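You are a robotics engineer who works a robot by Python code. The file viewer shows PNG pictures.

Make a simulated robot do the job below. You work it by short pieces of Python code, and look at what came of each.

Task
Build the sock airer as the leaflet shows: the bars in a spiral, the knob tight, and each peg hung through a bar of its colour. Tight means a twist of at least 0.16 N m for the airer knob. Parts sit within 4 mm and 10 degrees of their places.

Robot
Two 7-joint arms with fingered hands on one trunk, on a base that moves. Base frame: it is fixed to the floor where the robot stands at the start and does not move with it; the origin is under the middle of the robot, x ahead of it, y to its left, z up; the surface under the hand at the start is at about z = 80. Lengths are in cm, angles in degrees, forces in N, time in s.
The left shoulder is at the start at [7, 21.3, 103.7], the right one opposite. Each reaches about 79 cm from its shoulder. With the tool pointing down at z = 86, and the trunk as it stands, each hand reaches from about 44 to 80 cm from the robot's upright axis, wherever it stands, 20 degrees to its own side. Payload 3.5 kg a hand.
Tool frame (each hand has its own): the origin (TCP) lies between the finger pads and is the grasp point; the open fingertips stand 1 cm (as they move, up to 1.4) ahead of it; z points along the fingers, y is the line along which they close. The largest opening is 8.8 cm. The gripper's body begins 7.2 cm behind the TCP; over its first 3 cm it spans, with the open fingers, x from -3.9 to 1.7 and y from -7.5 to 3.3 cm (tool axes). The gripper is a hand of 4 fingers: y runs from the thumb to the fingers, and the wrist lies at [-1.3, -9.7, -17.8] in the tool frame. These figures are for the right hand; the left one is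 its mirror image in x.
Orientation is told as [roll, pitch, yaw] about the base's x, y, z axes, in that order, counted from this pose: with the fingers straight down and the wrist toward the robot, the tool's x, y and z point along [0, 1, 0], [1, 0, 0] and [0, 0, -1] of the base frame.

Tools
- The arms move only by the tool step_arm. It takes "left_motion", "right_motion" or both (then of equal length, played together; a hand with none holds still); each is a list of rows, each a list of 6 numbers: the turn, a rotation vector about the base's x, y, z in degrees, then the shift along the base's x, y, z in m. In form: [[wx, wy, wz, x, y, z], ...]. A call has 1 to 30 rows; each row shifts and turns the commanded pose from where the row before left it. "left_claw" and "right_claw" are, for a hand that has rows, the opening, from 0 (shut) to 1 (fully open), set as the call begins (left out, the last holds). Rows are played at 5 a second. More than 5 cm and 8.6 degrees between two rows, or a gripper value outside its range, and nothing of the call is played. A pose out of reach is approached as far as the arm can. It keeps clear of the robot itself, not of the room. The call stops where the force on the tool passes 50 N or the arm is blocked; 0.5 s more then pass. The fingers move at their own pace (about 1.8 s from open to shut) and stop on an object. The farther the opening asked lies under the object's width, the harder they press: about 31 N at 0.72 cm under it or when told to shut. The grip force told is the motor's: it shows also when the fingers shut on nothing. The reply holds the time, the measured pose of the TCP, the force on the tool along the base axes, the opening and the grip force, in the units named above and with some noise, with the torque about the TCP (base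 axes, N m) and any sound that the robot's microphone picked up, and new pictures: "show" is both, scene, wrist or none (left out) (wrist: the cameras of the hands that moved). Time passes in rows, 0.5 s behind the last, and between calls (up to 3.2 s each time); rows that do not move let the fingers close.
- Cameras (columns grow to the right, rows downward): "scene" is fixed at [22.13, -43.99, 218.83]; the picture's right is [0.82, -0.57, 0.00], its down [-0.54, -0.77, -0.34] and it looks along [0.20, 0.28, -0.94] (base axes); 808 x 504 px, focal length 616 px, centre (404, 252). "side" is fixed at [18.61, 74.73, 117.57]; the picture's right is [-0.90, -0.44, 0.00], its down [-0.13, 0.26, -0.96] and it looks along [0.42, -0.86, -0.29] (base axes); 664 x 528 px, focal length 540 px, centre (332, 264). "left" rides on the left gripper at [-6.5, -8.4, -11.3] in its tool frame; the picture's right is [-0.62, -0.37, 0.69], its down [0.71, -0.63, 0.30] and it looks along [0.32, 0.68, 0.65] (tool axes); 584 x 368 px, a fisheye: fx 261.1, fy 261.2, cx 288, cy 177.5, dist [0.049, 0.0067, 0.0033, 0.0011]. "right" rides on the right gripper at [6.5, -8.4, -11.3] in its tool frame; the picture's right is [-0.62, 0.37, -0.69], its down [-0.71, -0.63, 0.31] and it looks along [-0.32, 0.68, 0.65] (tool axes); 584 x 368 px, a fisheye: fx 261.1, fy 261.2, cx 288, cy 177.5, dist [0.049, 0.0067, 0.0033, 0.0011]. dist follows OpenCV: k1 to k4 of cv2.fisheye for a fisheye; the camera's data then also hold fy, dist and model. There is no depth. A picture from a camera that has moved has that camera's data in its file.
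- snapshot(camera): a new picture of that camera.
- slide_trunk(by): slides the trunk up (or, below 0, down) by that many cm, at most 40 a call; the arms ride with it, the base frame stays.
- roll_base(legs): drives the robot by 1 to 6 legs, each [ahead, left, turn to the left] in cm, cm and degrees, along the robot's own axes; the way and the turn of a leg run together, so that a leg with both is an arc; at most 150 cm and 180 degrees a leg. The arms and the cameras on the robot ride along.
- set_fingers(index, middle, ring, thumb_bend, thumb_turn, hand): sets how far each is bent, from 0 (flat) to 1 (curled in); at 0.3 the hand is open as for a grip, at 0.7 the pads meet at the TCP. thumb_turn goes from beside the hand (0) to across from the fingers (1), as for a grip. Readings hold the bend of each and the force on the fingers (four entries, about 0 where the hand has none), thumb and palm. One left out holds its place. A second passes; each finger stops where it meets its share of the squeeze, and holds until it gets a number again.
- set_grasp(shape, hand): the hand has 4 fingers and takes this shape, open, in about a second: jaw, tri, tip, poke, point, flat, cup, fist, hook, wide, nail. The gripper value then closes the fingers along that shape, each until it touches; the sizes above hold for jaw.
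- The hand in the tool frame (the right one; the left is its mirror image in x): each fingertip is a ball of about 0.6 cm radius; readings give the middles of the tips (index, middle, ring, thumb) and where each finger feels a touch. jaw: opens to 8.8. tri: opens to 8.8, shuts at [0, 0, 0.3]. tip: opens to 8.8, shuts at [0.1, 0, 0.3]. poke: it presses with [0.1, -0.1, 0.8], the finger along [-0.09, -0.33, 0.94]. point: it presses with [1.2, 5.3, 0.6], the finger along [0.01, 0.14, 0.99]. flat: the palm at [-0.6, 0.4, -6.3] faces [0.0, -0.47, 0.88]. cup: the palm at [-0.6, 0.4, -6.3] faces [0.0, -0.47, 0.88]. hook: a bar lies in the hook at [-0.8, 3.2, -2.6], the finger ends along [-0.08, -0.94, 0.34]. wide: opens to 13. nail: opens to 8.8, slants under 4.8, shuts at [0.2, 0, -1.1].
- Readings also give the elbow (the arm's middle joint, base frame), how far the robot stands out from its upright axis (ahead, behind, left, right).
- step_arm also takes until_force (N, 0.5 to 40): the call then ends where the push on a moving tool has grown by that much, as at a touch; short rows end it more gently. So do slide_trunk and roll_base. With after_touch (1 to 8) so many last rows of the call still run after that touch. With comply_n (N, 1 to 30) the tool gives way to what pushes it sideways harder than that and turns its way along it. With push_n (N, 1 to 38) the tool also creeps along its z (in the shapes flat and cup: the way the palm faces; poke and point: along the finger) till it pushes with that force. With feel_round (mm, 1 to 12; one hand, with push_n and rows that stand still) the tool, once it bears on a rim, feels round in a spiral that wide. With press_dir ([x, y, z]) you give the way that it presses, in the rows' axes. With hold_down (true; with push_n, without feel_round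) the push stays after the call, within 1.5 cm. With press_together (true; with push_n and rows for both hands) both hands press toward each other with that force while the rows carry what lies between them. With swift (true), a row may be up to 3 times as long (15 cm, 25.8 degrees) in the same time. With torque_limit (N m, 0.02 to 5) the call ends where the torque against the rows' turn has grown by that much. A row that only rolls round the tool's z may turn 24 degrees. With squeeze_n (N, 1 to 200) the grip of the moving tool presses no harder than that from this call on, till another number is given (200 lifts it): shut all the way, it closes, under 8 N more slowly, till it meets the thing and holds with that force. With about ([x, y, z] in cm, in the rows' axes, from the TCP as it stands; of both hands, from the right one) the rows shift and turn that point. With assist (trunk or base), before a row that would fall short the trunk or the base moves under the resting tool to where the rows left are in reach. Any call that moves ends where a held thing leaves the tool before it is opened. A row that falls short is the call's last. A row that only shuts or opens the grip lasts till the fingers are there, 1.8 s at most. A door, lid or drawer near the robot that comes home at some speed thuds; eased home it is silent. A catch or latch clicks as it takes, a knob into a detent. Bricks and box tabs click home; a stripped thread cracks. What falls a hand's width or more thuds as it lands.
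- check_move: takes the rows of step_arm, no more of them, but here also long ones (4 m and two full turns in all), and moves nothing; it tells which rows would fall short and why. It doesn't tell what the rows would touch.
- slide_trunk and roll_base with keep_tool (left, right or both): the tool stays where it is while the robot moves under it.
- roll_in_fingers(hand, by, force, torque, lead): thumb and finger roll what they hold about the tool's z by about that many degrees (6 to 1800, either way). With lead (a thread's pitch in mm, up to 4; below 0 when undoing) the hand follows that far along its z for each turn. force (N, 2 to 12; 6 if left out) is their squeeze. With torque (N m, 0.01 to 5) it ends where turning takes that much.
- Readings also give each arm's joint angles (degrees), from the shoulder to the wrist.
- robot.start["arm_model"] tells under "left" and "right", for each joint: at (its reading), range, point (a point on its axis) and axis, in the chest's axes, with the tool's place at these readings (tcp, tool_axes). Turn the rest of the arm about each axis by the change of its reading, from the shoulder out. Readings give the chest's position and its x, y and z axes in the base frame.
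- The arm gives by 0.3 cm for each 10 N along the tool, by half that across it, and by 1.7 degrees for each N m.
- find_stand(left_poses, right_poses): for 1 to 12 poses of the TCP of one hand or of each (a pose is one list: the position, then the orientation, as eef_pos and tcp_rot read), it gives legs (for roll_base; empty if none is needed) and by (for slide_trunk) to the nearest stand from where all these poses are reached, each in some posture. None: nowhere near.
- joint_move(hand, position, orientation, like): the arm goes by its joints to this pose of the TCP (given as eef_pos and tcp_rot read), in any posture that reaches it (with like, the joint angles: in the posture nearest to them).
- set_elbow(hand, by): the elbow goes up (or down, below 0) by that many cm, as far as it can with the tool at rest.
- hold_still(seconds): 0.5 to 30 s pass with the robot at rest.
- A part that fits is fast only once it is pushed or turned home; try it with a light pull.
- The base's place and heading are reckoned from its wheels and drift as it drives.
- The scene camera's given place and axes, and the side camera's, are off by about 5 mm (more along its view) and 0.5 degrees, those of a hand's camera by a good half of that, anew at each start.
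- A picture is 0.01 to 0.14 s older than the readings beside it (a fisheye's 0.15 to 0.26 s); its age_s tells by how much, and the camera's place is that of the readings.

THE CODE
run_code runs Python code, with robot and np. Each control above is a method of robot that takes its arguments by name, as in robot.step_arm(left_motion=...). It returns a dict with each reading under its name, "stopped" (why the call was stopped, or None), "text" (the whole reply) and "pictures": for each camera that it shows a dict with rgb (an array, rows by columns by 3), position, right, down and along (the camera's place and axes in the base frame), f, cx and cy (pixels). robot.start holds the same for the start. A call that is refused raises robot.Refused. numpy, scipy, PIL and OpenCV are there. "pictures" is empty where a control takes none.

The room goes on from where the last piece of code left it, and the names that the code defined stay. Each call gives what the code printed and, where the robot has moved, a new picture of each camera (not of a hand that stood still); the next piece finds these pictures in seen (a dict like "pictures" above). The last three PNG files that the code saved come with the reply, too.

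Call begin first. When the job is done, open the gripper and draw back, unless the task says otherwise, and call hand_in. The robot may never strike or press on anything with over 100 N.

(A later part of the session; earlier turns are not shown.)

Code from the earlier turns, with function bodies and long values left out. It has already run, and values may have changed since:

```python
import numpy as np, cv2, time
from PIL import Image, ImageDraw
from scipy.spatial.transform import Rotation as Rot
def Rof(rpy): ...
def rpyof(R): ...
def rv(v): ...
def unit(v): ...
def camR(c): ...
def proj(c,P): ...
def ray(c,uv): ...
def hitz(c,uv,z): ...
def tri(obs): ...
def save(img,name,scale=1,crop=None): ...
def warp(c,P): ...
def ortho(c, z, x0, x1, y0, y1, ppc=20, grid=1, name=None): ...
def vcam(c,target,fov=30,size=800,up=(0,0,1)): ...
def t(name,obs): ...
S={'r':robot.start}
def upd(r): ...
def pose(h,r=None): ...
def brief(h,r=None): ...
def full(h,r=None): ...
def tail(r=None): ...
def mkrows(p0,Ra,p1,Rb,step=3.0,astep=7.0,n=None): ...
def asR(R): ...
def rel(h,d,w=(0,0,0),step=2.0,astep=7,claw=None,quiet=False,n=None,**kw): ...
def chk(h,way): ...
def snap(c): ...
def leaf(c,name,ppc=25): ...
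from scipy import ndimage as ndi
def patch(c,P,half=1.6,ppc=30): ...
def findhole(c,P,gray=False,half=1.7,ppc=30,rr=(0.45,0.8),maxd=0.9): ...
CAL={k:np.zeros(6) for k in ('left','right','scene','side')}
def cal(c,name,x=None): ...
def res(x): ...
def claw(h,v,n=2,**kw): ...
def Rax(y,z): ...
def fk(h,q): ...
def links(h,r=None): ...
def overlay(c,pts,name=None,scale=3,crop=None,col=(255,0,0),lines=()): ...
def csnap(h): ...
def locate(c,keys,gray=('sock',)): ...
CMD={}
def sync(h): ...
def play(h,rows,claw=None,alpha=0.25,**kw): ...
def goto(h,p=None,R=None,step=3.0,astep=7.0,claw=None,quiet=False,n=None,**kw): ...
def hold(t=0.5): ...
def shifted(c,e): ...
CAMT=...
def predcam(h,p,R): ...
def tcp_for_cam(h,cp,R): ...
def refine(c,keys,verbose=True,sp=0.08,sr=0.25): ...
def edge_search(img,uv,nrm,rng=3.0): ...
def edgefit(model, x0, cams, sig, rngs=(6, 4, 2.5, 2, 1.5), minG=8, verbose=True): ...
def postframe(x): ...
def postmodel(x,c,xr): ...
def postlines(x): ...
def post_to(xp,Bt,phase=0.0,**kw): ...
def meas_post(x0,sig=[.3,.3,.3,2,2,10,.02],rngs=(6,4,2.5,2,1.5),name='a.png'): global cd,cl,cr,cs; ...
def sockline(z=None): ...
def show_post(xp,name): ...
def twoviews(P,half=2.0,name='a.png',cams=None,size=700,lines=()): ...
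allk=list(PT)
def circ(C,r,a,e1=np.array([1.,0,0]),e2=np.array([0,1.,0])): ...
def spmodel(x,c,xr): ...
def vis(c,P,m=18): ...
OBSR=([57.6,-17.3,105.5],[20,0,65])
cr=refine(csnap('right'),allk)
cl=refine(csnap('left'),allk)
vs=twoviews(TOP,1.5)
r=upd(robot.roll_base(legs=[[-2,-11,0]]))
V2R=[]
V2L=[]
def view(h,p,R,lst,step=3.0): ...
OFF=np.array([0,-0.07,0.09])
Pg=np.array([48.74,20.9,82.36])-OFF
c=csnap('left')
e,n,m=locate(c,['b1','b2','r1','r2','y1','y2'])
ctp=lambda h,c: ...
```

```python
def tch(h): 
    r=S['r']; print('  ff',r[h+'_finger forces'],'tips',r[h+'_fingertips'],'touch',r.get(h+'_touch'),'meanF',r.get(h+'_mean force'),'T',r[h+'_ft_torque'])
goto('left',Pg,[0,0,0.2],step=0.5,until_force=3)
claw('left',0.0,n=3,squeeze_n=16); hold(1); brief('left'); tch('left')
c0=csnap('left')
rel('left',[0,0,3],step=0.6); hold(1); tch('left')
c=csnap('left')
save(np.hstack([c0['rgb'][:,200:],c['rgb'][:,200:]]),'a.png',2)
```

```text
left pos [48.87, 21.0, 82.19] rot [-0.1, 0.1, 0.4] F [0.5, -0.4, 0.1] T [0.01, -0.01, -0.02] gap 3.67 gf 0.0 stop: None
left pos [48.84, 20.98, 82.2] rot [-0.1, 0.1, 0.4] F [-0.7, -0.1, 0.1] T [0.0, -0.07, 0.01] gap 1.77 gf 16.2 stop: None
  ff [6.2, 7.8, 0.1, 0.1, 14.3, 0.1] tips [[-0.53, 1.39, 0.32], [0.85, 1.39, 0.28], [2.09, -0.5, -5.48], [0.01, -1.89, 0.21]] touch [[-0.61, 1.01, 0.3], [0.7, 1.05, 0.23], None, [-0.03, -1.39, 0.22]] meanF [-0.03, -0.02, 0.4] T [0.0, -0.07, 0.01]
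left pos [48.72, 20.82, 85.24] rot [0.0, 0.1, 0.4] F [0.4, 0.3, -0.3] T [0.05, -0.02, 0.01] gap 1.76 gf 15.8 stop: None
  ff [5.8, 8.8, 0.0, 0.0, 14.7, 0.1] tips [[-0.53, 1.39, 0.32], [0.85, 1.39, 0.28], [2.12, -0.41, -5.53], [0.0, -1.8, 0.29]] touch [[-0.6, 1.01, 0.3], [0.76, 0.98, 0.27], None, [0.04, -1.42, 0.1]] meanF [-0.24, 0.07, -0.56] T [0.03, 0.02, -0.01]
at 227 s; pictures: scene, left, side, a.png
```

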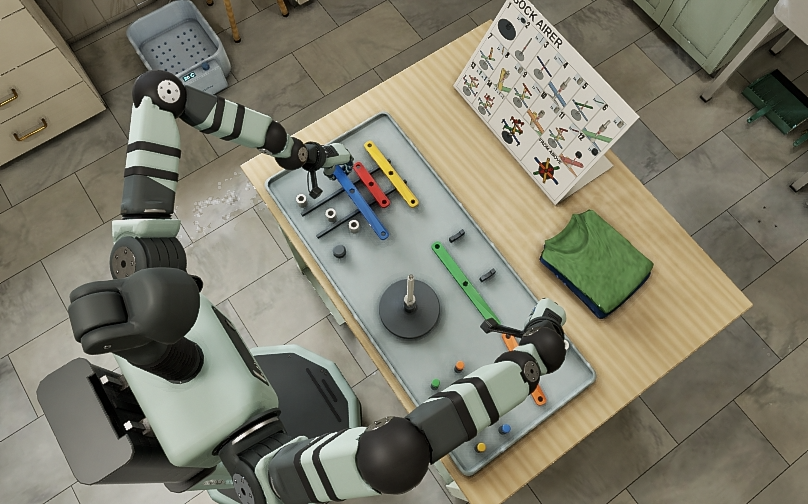

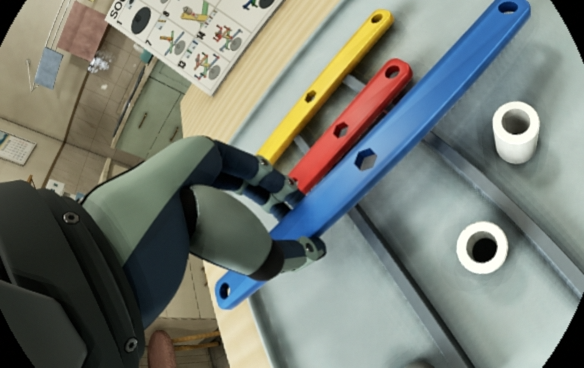

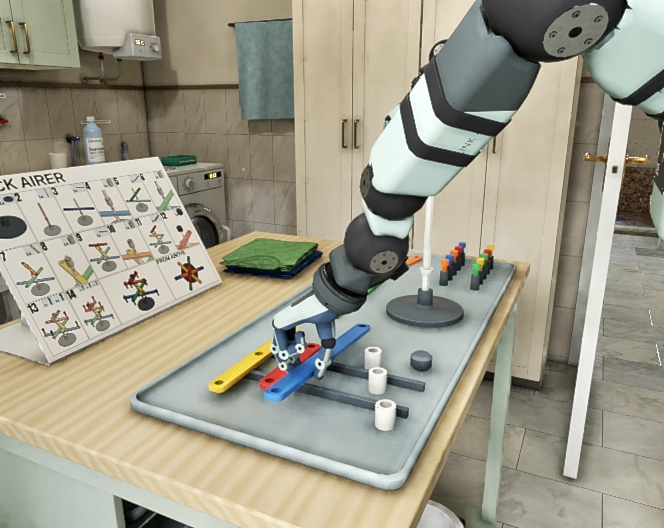

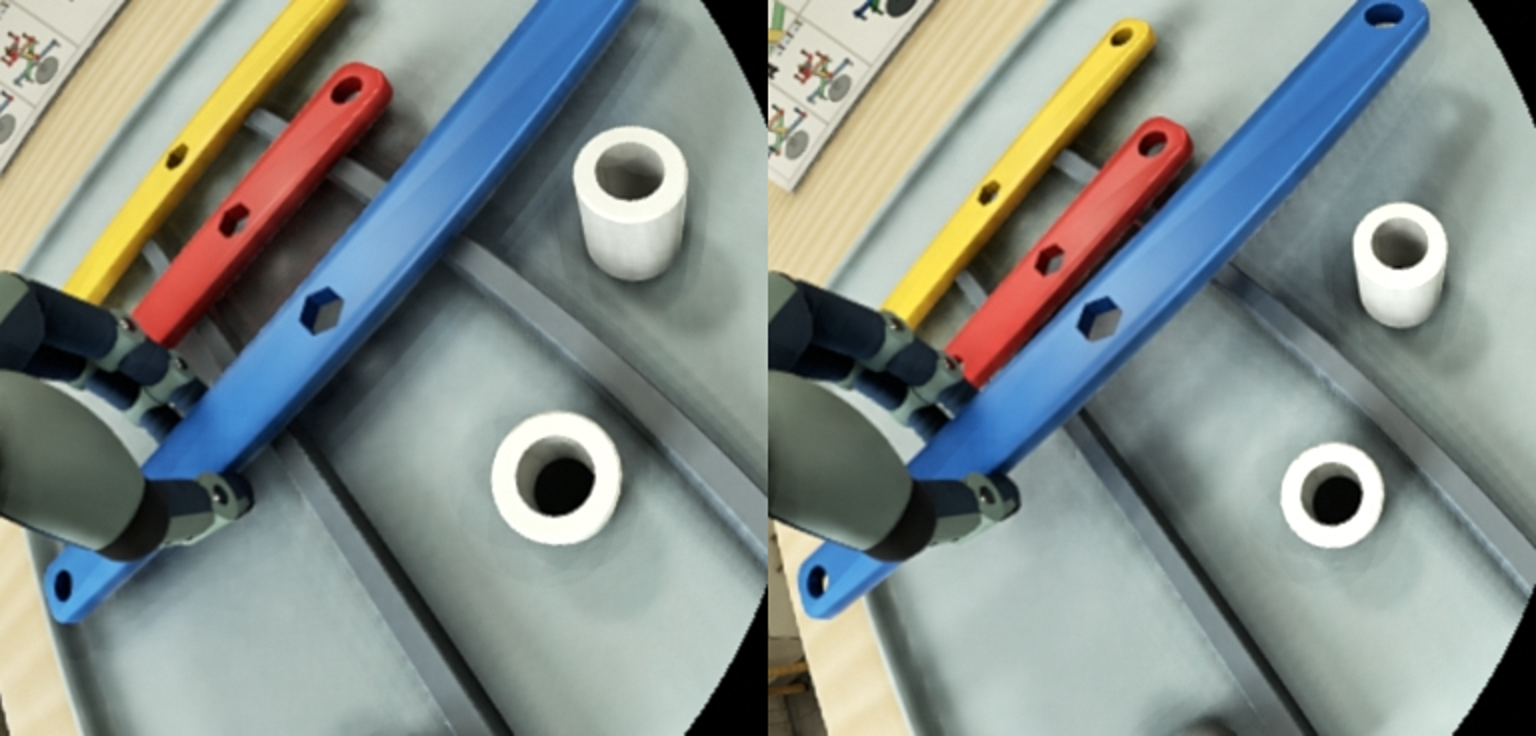

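```python
TOP=np.array([44.2,-15.44,105.47]); HEXZ=104.45
HL=dict(b=13.0,g=11.2,y=9.4,o=7.6,r=5.8)
def barR(x): return Rot.from_euler('ZYX',[x[3],x[4],x[5]],degrees=True).as_matrix()   # columns: long, across, up
def barpts(b):
    L=HL[b]; P=[];Q=[];K=[]
    hx=np.array([[.727*np.cos(a),.727*np.sin(a),0] for a in np.radians(30+60*np.arange(7))])
    for k in range(6):
        for t in (.25,.42,.58,.75): P.append(hx[k]*(1-t)+hx[k+1]*t); Q.append(P[-1]+.05*(hx[k+1]-hx[k])); K.append(0)
    for s in (-1,1):
        a=np.linspace(0,2*np.pi,16,endpoint=False); P+=list(circ([s*L,0,0],.575,a)); Q+=list(circ([s*L,0,0],.575,a+.05)); K+=[1]*16
    return np.array(P),np.array(Q)
def mkbarmodel(b):
    P0,Q0=barpts(b); L=HL[b]
    def model(x,c,xr):
        Rr=barR(xr); v=(np.array(c['position'])-xr[:3])@Rr
        ss=np.arange(-L,L+.01,0.8); P=[P0];Q=[Q0]
        for s in (-1,1):
            z=-0.72 if s*v[1]>1.2 else -0.06
            p=np.c_[ss,np.full_like(ss,s*1.18),np.full_like(ss,z)]; P.append(p); Q.append(p+[.1,0,0])
        P=np.vstack(P); Q=np.vstack(Q)
        if 'mask' in c:
            uv=proj(c,P@Rr.T+xr[:3]); H,W=c['mask'].shape
            ok=(uv[:,0]>0)&(uv[:,0]<W-1)&(uv[:,1]>0)&(uv[:,1]<H-1); ii=np.clip(uv,0,[W-1,H-1]).astype(int); ok&=c['mask'][ii[:,1],ii[:,0]]
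            if ok.sum()>0: P=P[ok];Q=Q[ok]
        R=barR(x); return P@R.T+x[:3],Q@R.T+x[:3]
    return model
HUE=dict(b=(98,114,110,60),g=(50,75,90,60),y=(20,33,110,90),o=(6,19,130,90),r=(170,5,120,70))
def colmask(img,b):
    h=cv2.cvtColor(np.ascontiguousarray(img),cv2.COLOR_RGB2HSV); a,z,s,v=HUE[b]
    m=((h[...,0]>=a)&(h[...,0]<=z)) if a<z else ((h[...,0]>=a)|(h[...,0]<=z))
    return m&(h[...,1]>s)&(h[...,2]>v)
def barlines(b,x):
    L=HL[b]; R=barR(x); an=np.linspace(0,2*np.pi,25); ss=np.linspace(-L-1.2,L+1.2,30)
    Ls=[np.array([[.727*np.cos(a),.727*np.sin(a),0] for a in np.radians(30+60*np.arange(7))]),circ([L,0,0],.575,an),circ([-L,0,0],.575,an)]
    Ls+=[np.c_[ss,0*ss+y,0*ss+z] for y in(-1.2,1.2) for z in (0,-.8)]
    return [l@R.T+x[:3] for l in Ls]
def fitbar(b,x0,cams,sig=(.5,.5,.5,4,4,5),rngs=(8,5,3,2,1.5),name='a.png'):
    for c in cams: c['mask']=ndi.binary_dilation(colmask(c['rgb'],b),iterations=5)
    x,T=edgefit(mkbarmodel(b),x0,cams,sig,rngs); print('bar',x)
    if name: save(np.vstack([overlay(c,[TOP],None,2,lines=barlines(b,x)) for c in cams if c.get('model')]),name)
    return x
rel('left',[0,0,12],step=2,quiet=True); goto('left',[48.7,8,110],None,step=2.5); goto('left',[47.5,-9.9,110],None,step=2)
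goto('right',*OBSR); hold(1); tch('left'); links('left')
cl=refine(csnap('left'),['g0','g1','g2','o0','o1','o2','r2','y2']); cr=refine(csnap('right'),['g0','g1','r2','y2','r1','y1']); cs=csnap('scene'); cd=csnap('side')
```

```text
left pos [48.82, 7.95, 109.98] rot [0.0, 0.1, 0.4] F [0.2, 0.3, -0.4] T [0.04, 0.0, 0.0] gap 1.75 gf 16.6 stop: None
left pos [47.5, -9.79, 109.87] rot [0.0, 0.1, 0.4] F [-0.2, -0.5, -0.3] T [0.03, 0.0, 0.01] gap 1.67 gf 15.7 stop: None
right pos [57.66, -17.24, 105.49] rot [20.1, 0.0, 64.9] F [-0.6, -0.2, -0.3] T [0.0, -0.01, 0.01] gap 1.75 gf 0.2 stop: None
  ff [5.6, 9.7, 0.1, 0.0, 15.3, 0.0] tips [[-0.73, 1.29, 0.42], [0.64, 1.19, 0.24], [2.12, -0.41, -5.53], [0.02, -1.91, 0.22]] touch [[-0.81, 0.89, 0.29], [0.6, 0.88, 0.29], None, [-0.02, -1.52, 0.2]] meanF [-0.02, 0.21, -0.06] T [0.02, 0.0, -0.01]
left q [150.6, 3.1, 53.4, 104.8, 50.9, -14.5, 9.3] elbow [ 21.3   9.6 140.6] j5 [ 31.9  -8.4 132.5] j6 [ 37.5  -8.6 128. ] j7 [ 40.8  -8.6 123.6] tcp [ 47.2  -9.8 110.2]
refine ['g0', 'g1', 'g2', 'o1', 'r2'] [-0.029 -0.019 -0.042  0.19  -0.009 -0.012] maxres 0.5
refine ['g0', 'g1', 'r1'] [ 0.025 -0.008  0.023  0.061  0.184 -0.139] maxres 0.5
at 238 s; pictures: scene, right, left, side
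```

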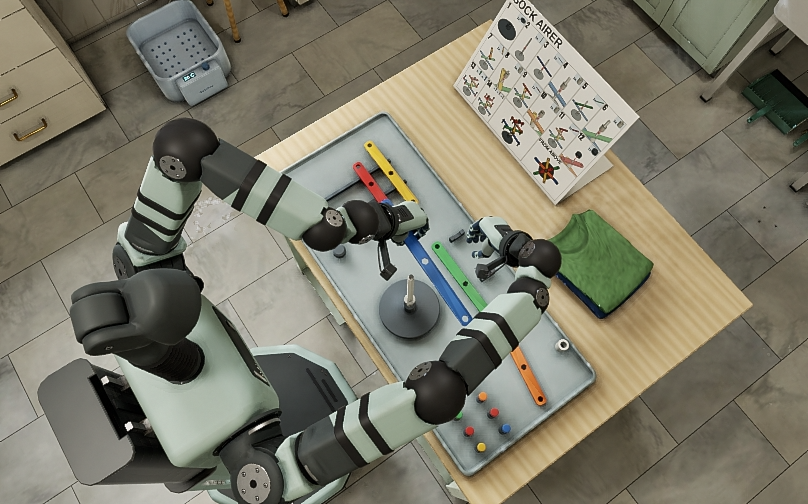

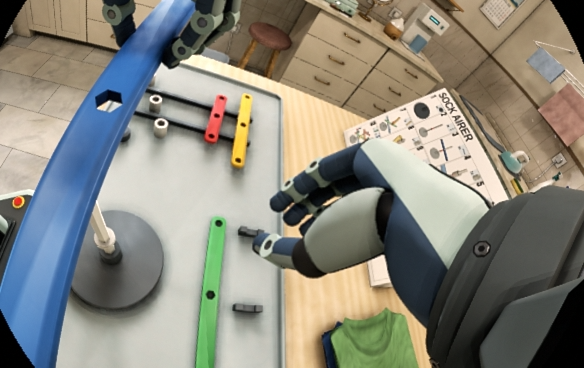

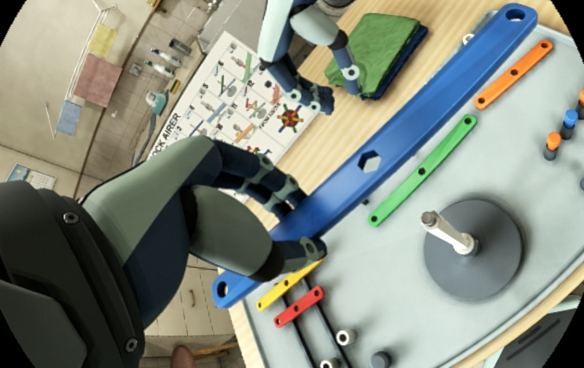

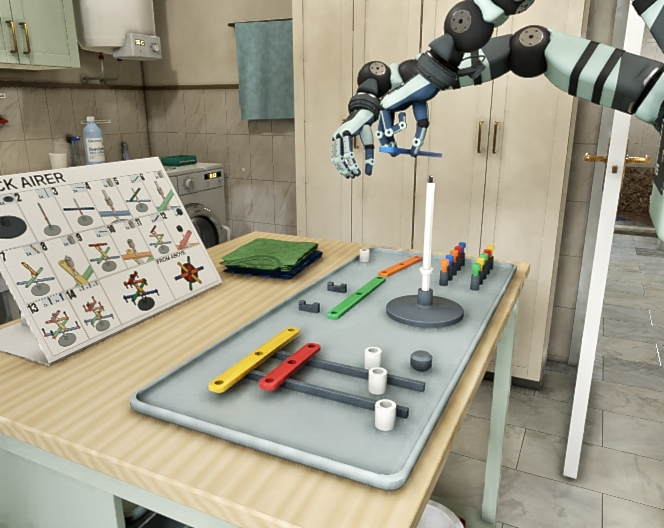

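```python
C,e=tri([(cl,(370,162)),(cr,(108,99))]); print(C,e)
def init_from(c,C,uv,L):
    d=ray(c,uv); o=c['position']-C; b_=o@d; disc=b_**2-(o@o-L*L); ts=[-b_+s*np.sqrt(max(disc,0)) for s in(1,-1)]
    E=min([c['position']+t*d for t in ts],key=lambda E:abs(E[2]-C[2])); a=unit(E-C)
    return np.r_[C,np.degrees(np.arctan2(a[1],a[0])),-np.degrees(np.arcsin(a[2])),0]
x0=init_from(cl,C,(514,14),13); print(x0)
xb=fitbar('b',x0,[cl,cr,cs,cd])
```

```text
[ 47.138 -15.398 109.607] [[0.5, -0.0], [0.5, -0.4]]
[ 47.138 -15.398 109.607 -89.524   6.079   0.   ]
  n 109 of 109 med|r| 0.38
  n 70 of 72 med|r| 0.36
  n 105 of 106 med|r| 0.27
  n 102 of 102 med|r| 0.53
bar [ 47.195 -15.436 109.688 -90.268   6.329   2.345]
at 238 s; pictures: a.png
```

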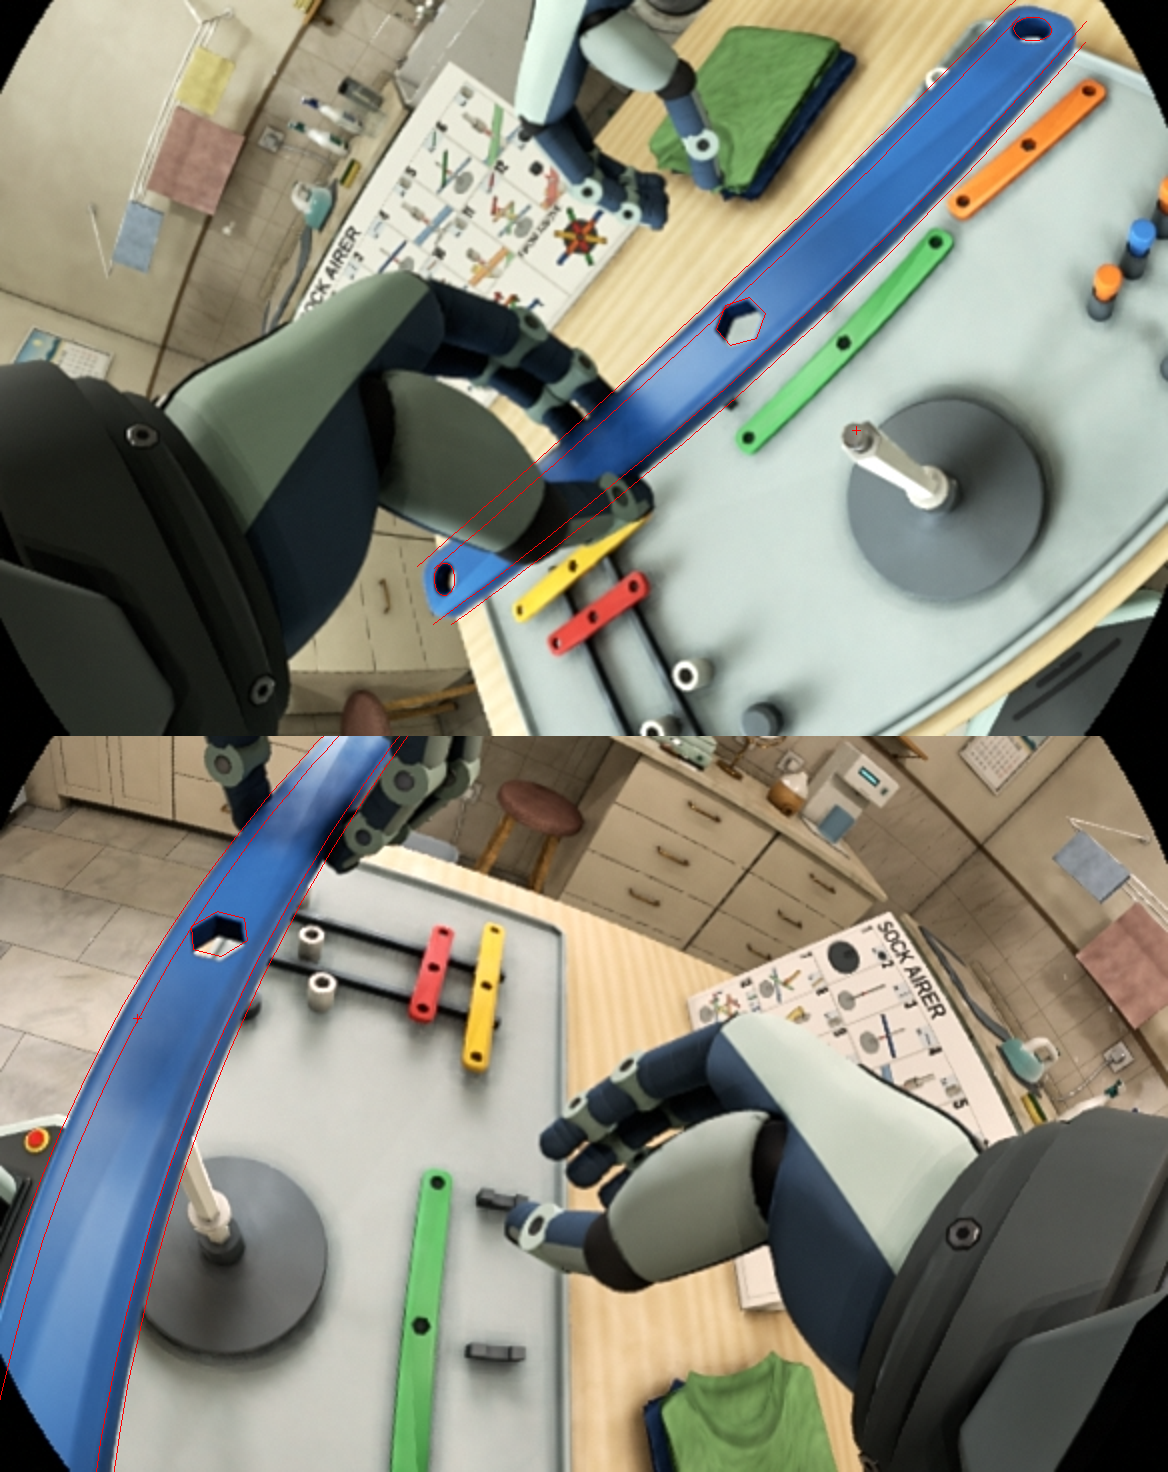

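```python
def bar_to(h,xb,Ct,yaw,**kw):
    dR=barR([0,0,0,yaw,0,0])@barR(xb).T; p,R=CMD[h]
    return goto(h,np.array(Ct)+dR@(p-xb[:3]),dR@R,**kw)
def hexline(C,ph=0,r=.727): return np.array(C)+r*np.array([[np.cos(a),np.sin(a),0] for a in np.radians(ph+np.arange(0,361,60))])
def measbar(b,x0,keys,rngs=(6,4,2.5,2,1.5),name=None,sig=(.5,.5,.5,4,4,5)):
    global cl,cr,cs,cd
    cl=refine(csnap('left'),keys,False); cr=refine(csnap('right'),keys,False); cs=csnap('scene'); cd=csnap('side')
    return fitbar(b,x0,[cl,cr,cs,cd],rngs=rngs,name=name,sig=sig)
def zoom2(P,lines=(),half=1.8,name='a.png',cams=None,size=600):
    ims=[];out=[]
    for c in cams or (cl,cr):
        v=vcam(c,P,np.degrees(2*np.arctan(half/np.linalg.norm(c['position']-P))),size)
        im=Image.fromarray(v['rgb']); d=ImageDraw.Draw(im)
        for u in range(0,size,50):
            d.line([u,size-8,u,size],fill=(255,255,0)); d.text((u+1,size-20),str(u),fill=(255,255,0)); d.line([0,u,8,u],fill=(255,255,0)); d.text((10,u),str(u),fill=(255,255,0))
        ims.append(np.vstack([np.array(im),overlay(v,[],None,1,lines=lines)]) if len(lines) else np.array(im)); out.append(v); print('right',v['right'].round(2),'down',v['down'].round(2),'px/cm',round(size/2/half))
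    save(np.hstack(ims),name); return out
an=np.linspace(0,2*np.pi,30)
def postl(T=None):
    T=TOP if T is None else T
    return [circ(T,.39,an),hexline(T-[0,0,1.02],0,.693)]
LM=['g0','g1','g2','o0','o1','o2','r1','r2','y1','y2']
bar_to('left',xb,TOP+[0,0,2.5],-90,step=1.5,astep=2); rel('left',[0,0,-1.2],step=.4,until_force=2); hold(1)
xb=measbar('b',np.r_[TOP+[0,0,1.3],-90,0,0],LM)
vs=zoom2(TOP,barlines('b',xb)[:1]+postl())
```

```text
left pos [44.34, -9.87, 107.8] rot [-6.1, 2.4, 0.8] F [-0.4, -0.4, 0.6] T [0.04, 0.0, 0.0] gap 1.77 gf 16.4 stop: None
left pos [44.31, -9.75, 106.52] rot [-6.1, 2.5, 0.7] F [0.2, 0.3, 0.0] T [-0.02, 0.0, 0.01] gap 1.69 gf 16.1 stop: None
no landmarks
  n 111 of 111 med|r| 0.21
  n 67 of 67 med|r| 0.46
  n 91 of 91 med|r| 0.21
  n 83 of 83 med|r| 0.51
bar [ 44.452 -15.532 106.608 -87.084   1.8    -1.855]
right [-0.01 -1.    0.  ] down [-0.86  0.01 -0.51] px/cm 167
right [ 0.76  0.65 -0.  ] down [ 0.48 -0.57 -0.66] px/cm 167
at 241 s; pictures: scene, left, side, a.png
```

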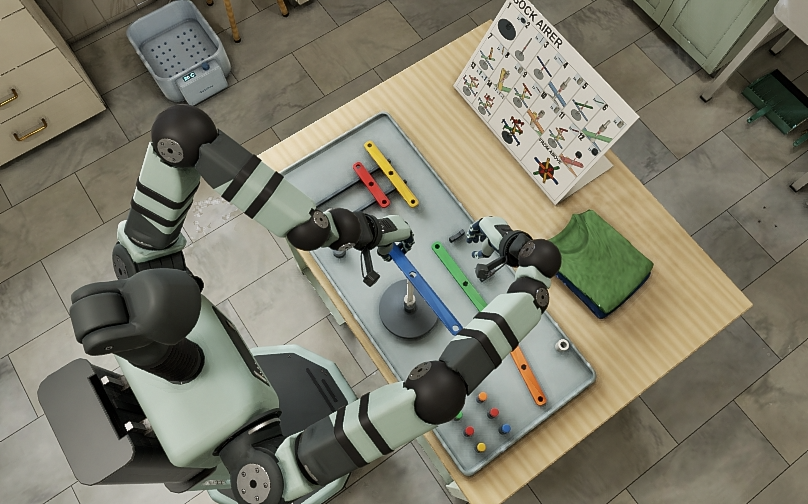

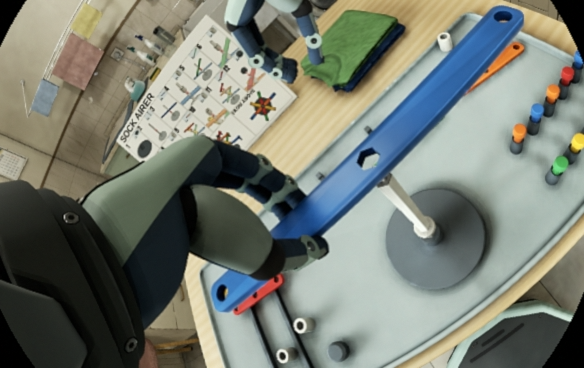

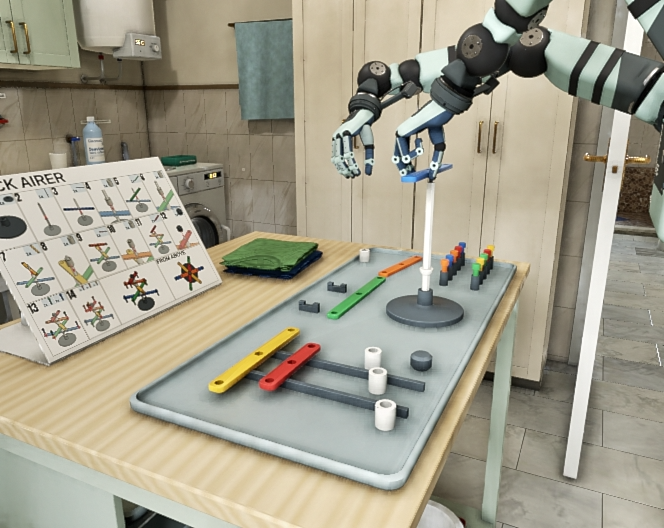

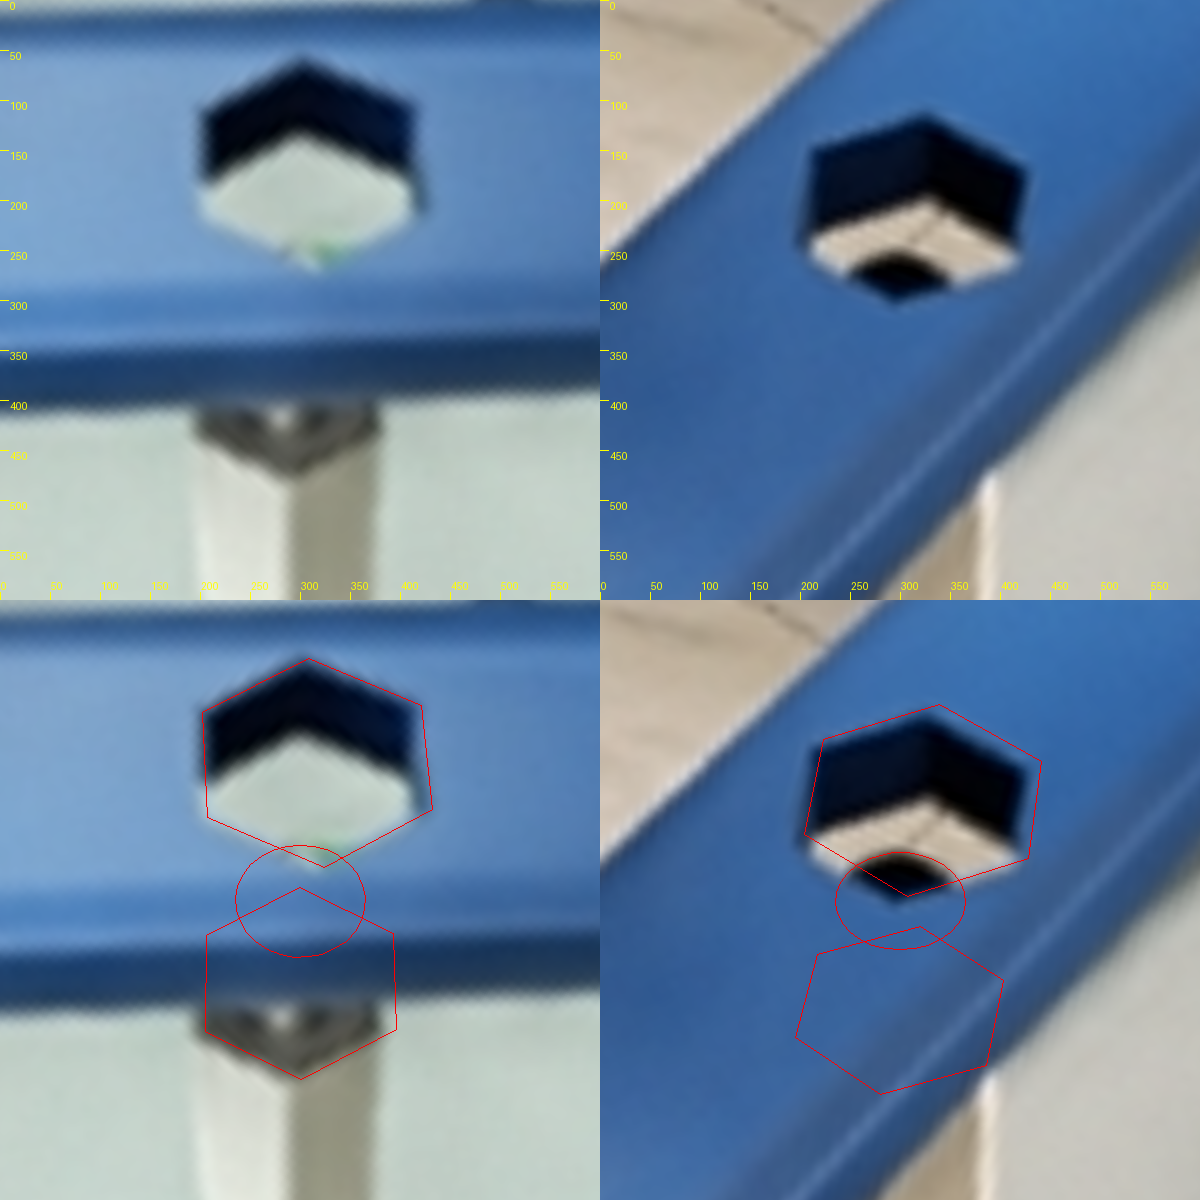

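```python
xq=xb.copy(); xq[5]=-1
bar_to('left',xq,xb[:3]+[-0.23,0.126,0],-90,step=.3,astep=1); rel('left',[0,0,-0.95],step=.2,until_force=1.5); hold(1)
xb=measbar('b',np.r_[TOP+[0,0,0.2],-90,0,0],LM)
vs=zoom2(TOP,barlines('b',xb)[:1]+postl())
```

```text
left pos [44.38, -9.83, 106.16] rot [-7.9, 1.3, -2.5] F [0.8, -0.2, -0.2] T [0.04, 0.0, 0.02] gap 1.7 gf 16.7 stop: None
left pos [44.41, -9.85, 105.37] rot [-7.9, 1.3, -2.5] F [0.3, -0.5, -0.5] T [0.04, 0.0, 0.04] gap 1.67 gf 16.4 stop: None
  n 111 of 111 med|r| 0.25
  n 64 of 64 med|r| 0.31
  n 92 of 92 med|r| 0.35
  n 86 of 87 med|r| 0.39
bar [ 44.218 -15.46  105.478 -90.345   1.024  -2.133]
right [-0.12 -0.99  0.  ] down [-0.82  0.1  -0.56] px/cm 167
right [ 0.76  0.65 -0.  ] down [ 0.49 -0.57 -0.66] px/cm 167
at 245 s; pictures: scene, left, side, a.png
```

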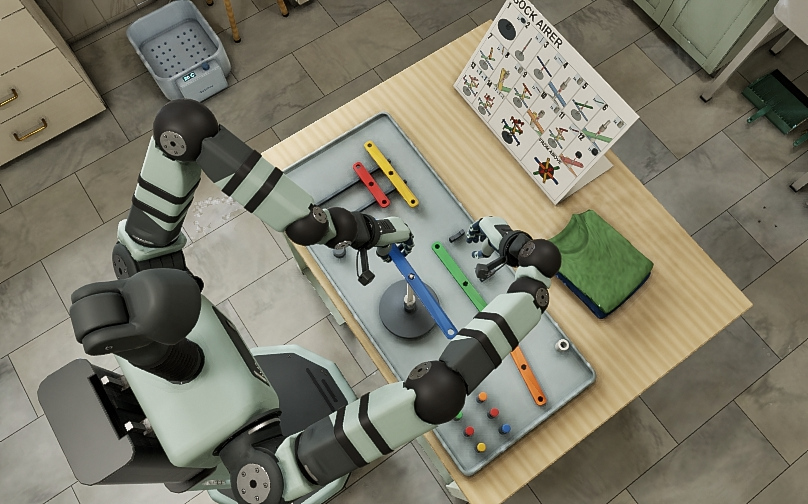

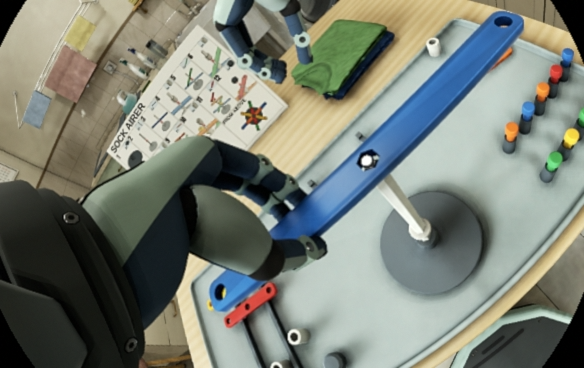

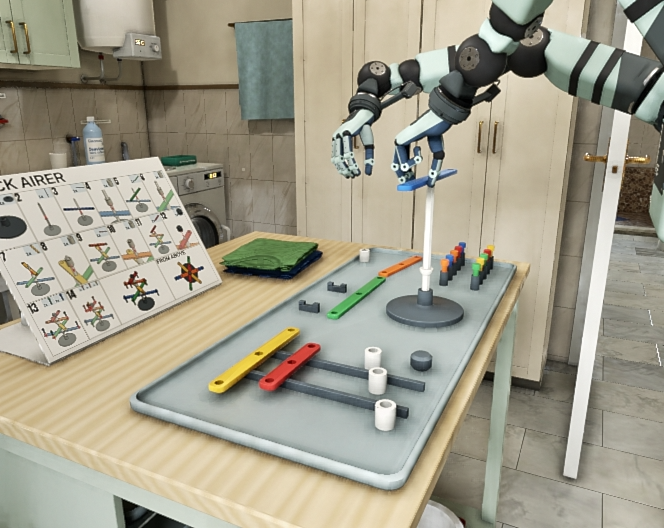

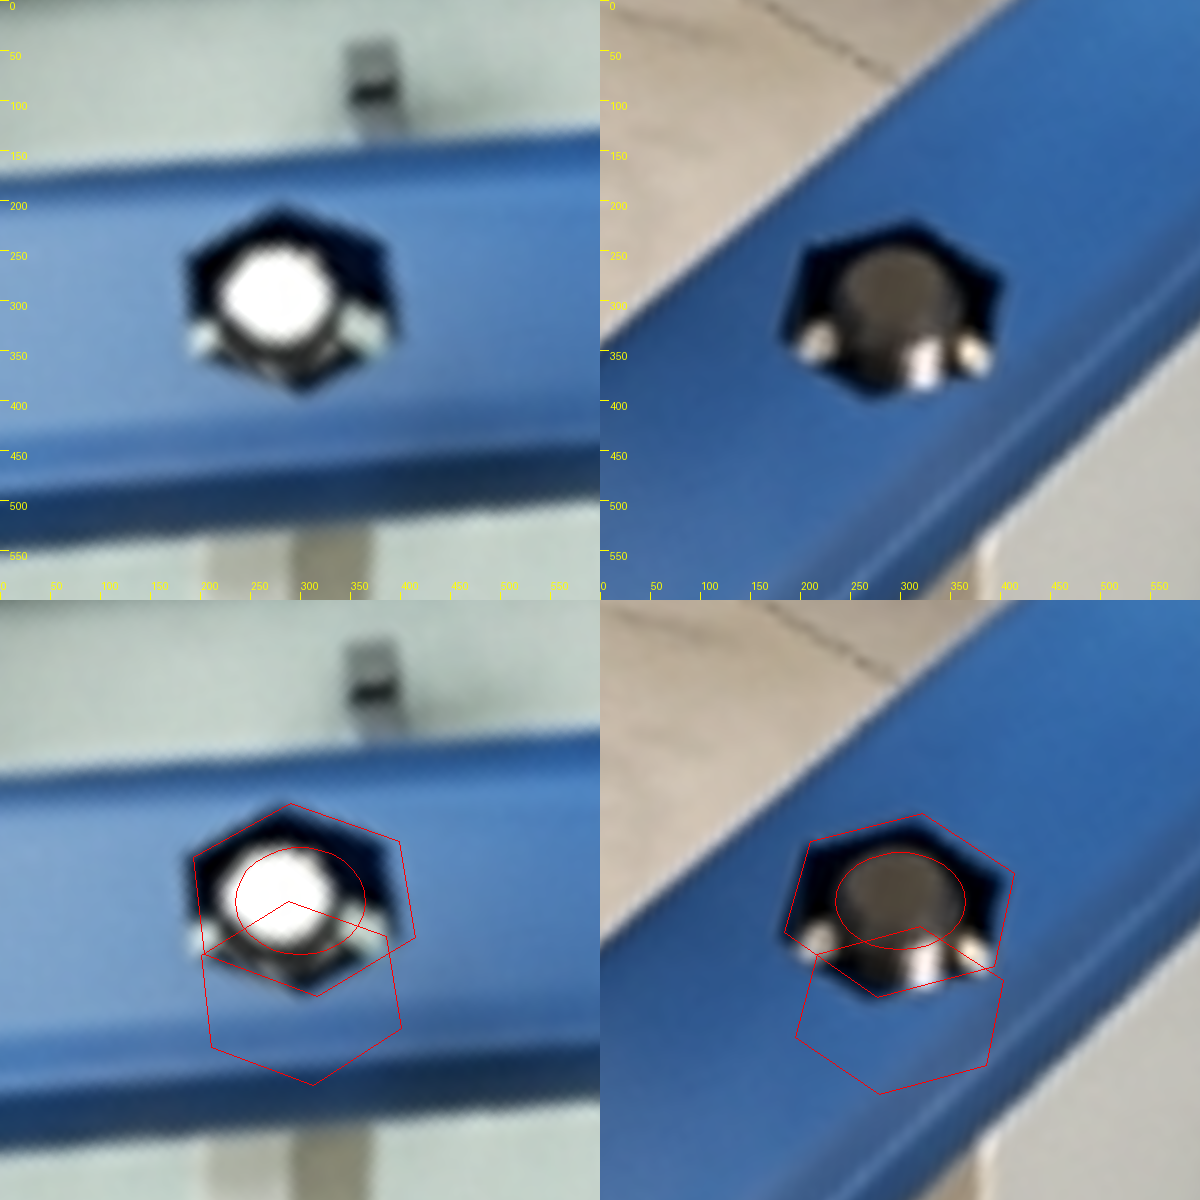

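```python
r=play('left',[[0,0,0,0.0002,0.0006,0]]+[[0,0,0,0,0,-0.001]]*10,until_force=1.5); brief('left'); r=hold(1); tch('left')
xb=measbar('b',np.r_[xb[:2],xb[2]-0.8,xb[3:]],LM)
vs=zoom2(TOP-[0,0,.5],barlines('b',xb)[:1]+postl())
```

```text
left pos [44.57, -9.8, 104.22] rot [-7.9, 1.3, -2.5] F [-0.1, 0.0, 0.9] T [0.05, 0.0, -0.03] gap 1.64 gf 15.7 stop: None
  ff [5.9, 9.0, 0.0, 0.1, 15.4, 0.0] tips [[-0.73, 1.32, 0.28], [0.83, 1.27, 0.31], [2.12, -0.41, -5.53], [-0.01, -1.76, 0.17]] touch [[-0.72, 0.99, 0.3], [0.76, 0.99, 0.3], None, [-0.03, -1.43, 0.19]] meanF [-0.35, -0.01, -0.51] T [0.01, -0.01, -0.02]
  n 109 of 109 med|r| 0.49
  n 63 of 64 med|r| 0.29
  n 92 of 92 med|r| 0.21
  n 92 of 92 med|r| 0.3
bar [ 44.228 -15.368 104.624 -92.058  -0.122  -1.576]
right [-0.12 -0.99  0.  ] down [-0.81  0.1  -0.57] px/cm 167
right [ 0.76  0.65 -0.  ] down [ 0.49 -0.58 -0.65] px/cm 167
at 249 s; pictures: scene, left, side, a.png
```

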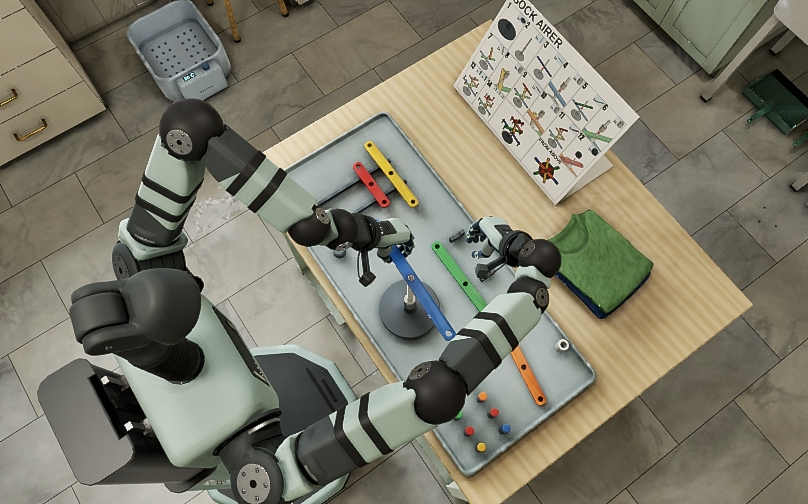

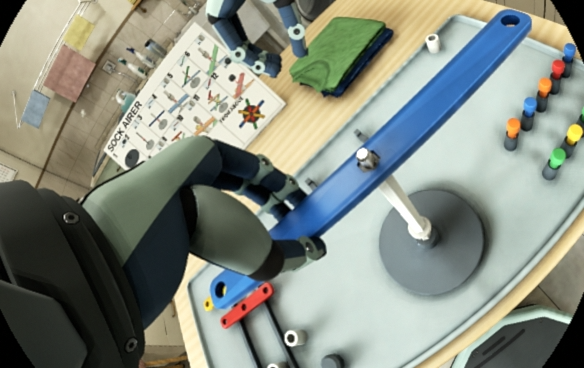

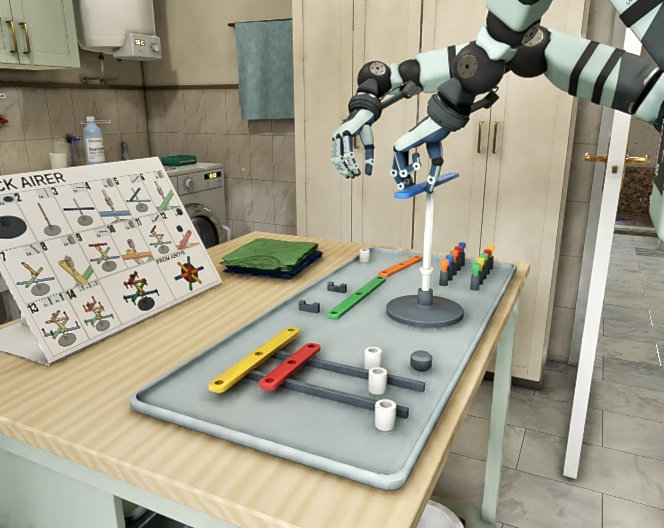

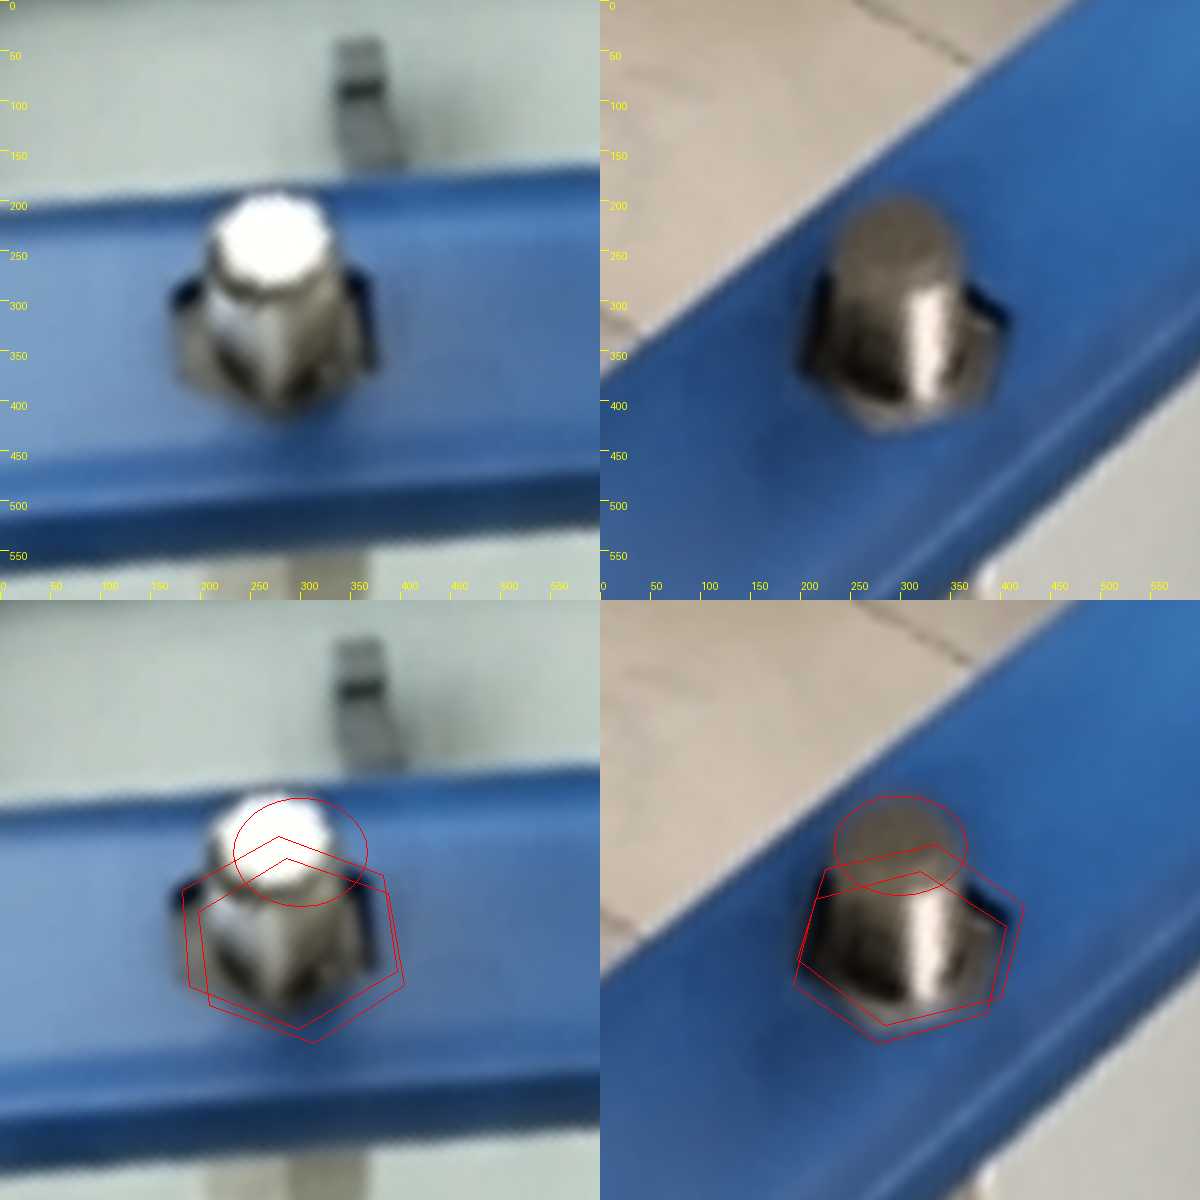

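```python
for dz in (3,5,5):
    r=rel('left',[-0.003*dz,0.004*dz,-dz],step=0.35,until_force=2.5); st_=r['stopped']; r=hold(.6); tch('left')
    if st_: break
links('left')
```

```text
left pos [44.5, -9.67, 103.5] rot [-8.0, 1.3, -2.5] F [-0.9, 0.9, 0.1] T [-0.01, 0.0, 0.01] gap 1.77 gf 16.0 stop: stopped in row 5 (left hand): the force on the tool changed by as much as was asked; the commanded pose now lies on the row's line, as far along as the tool got
  ff [5.7, 8.9, 0.0, 0.0, 15.5, 0.1] tips [[-0.81, 1.3, 0.28], [0.82, 1.26, 0.29], [2.12, -0.41, -5.53], [-0.08, -1.79, 0.2]] touch [[-0.78, 0.99, 0.38], [0.87, 0.92, 0.33], None, [-0.14, -1.51, 0.19]] meanF [-1.18, 0.24, 0.69] T [0.01, 0.01, -0.04]
left q [144.2, 10.2, 53.5, 118.9, 45.2, 0.6, 16.1] elbow [ 23.8  13.2 138.5] j5 [ 30.8  -4.7 127.1] j6 [ 35.   -5.6 121.2] j7 [ 38.2  -6.4 116.8] tcp [ 44.1  -9.7 103.6]
at 251 s; pictures: scene, left, side
```

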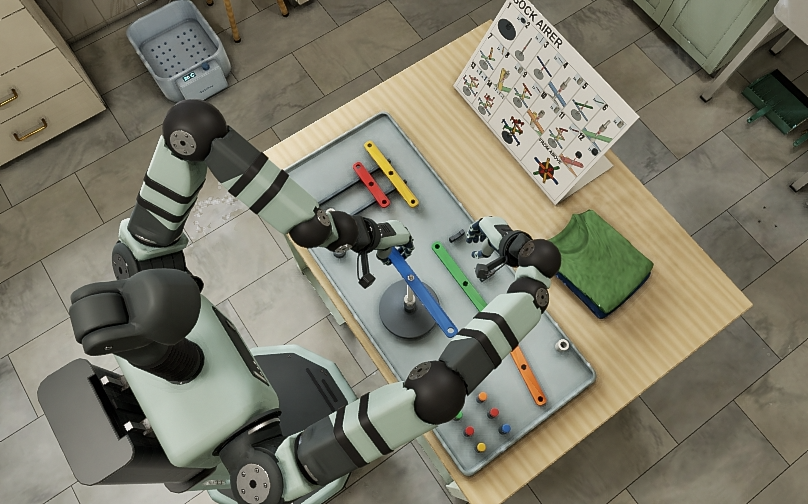

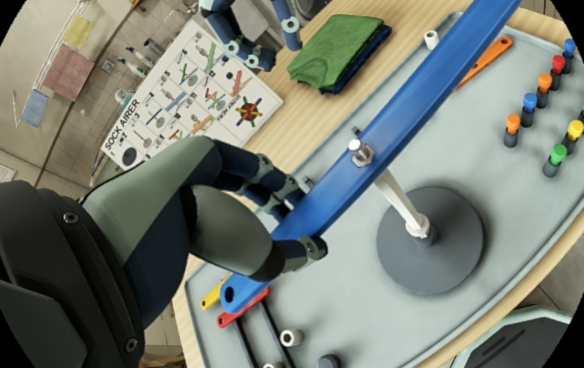

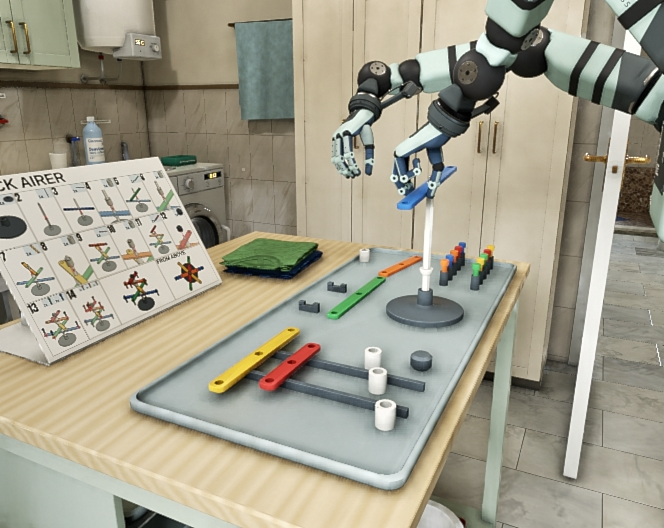

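```python
xb=measbar('b',np.r_[xb[:2],104.2,-90,-5,xb[5]],LM,rngs=(10,6,4,2.5,1.5))
rel('left',[-0.15,0.0,0.4],n=3); r=hold(2); tch('left')
xb=measbar('b',np.r_[xb[:2],104.3,-90,-2,xb[5]],LM,rngs=(10,6,4,2.5,1.5))
```

```text
no landmarks
  n 79 of 79 med|r| 0.43
  n 68 of 69 med|r| 0.35
  n 92 of 93 med|r| 0.51
  n 115 of 115 med|r| 0.88
bar [ 44.28  -15.438 104.544 -90.181  -6.117  -0.518]
left pos [44.39, -9.76, 103.79] rot [-7.9, 1.3, -2.5] F [0.6, 1.2, -0.3] T [0.06, -0.01, -0.03] gap 1.75 gf 16.3 stop: None
  ff [5.4, 9.4, 0.1, 0.1, 14.8, 0.1] tips [[-0.81, 1.3, 0.28], [0.82, 1.26, 0.29], [2.12, -0.41, -5.53], [-0.08, -1.79, 0.2]] touch [[-0.86, 0.96, 0.28], [0.77, 0.95, 0.3], None, [-0.08, -1.47, 0.16]] meanF [-0.07, 0.03, -0.71] T [0.04, 0.02, 0.02]
no landmarks
  n 104 of 104 med|r| 0.16
  n 68 of 69 med|r| 0.24
  n 91 of 91 med|r| 0.32
  n 91 of 91 med|r| 0.47
bar [ 44.16  -15.222 104.129 -89.864  -0.626  -2.238]
at 253 s; pictures: scene, side
```

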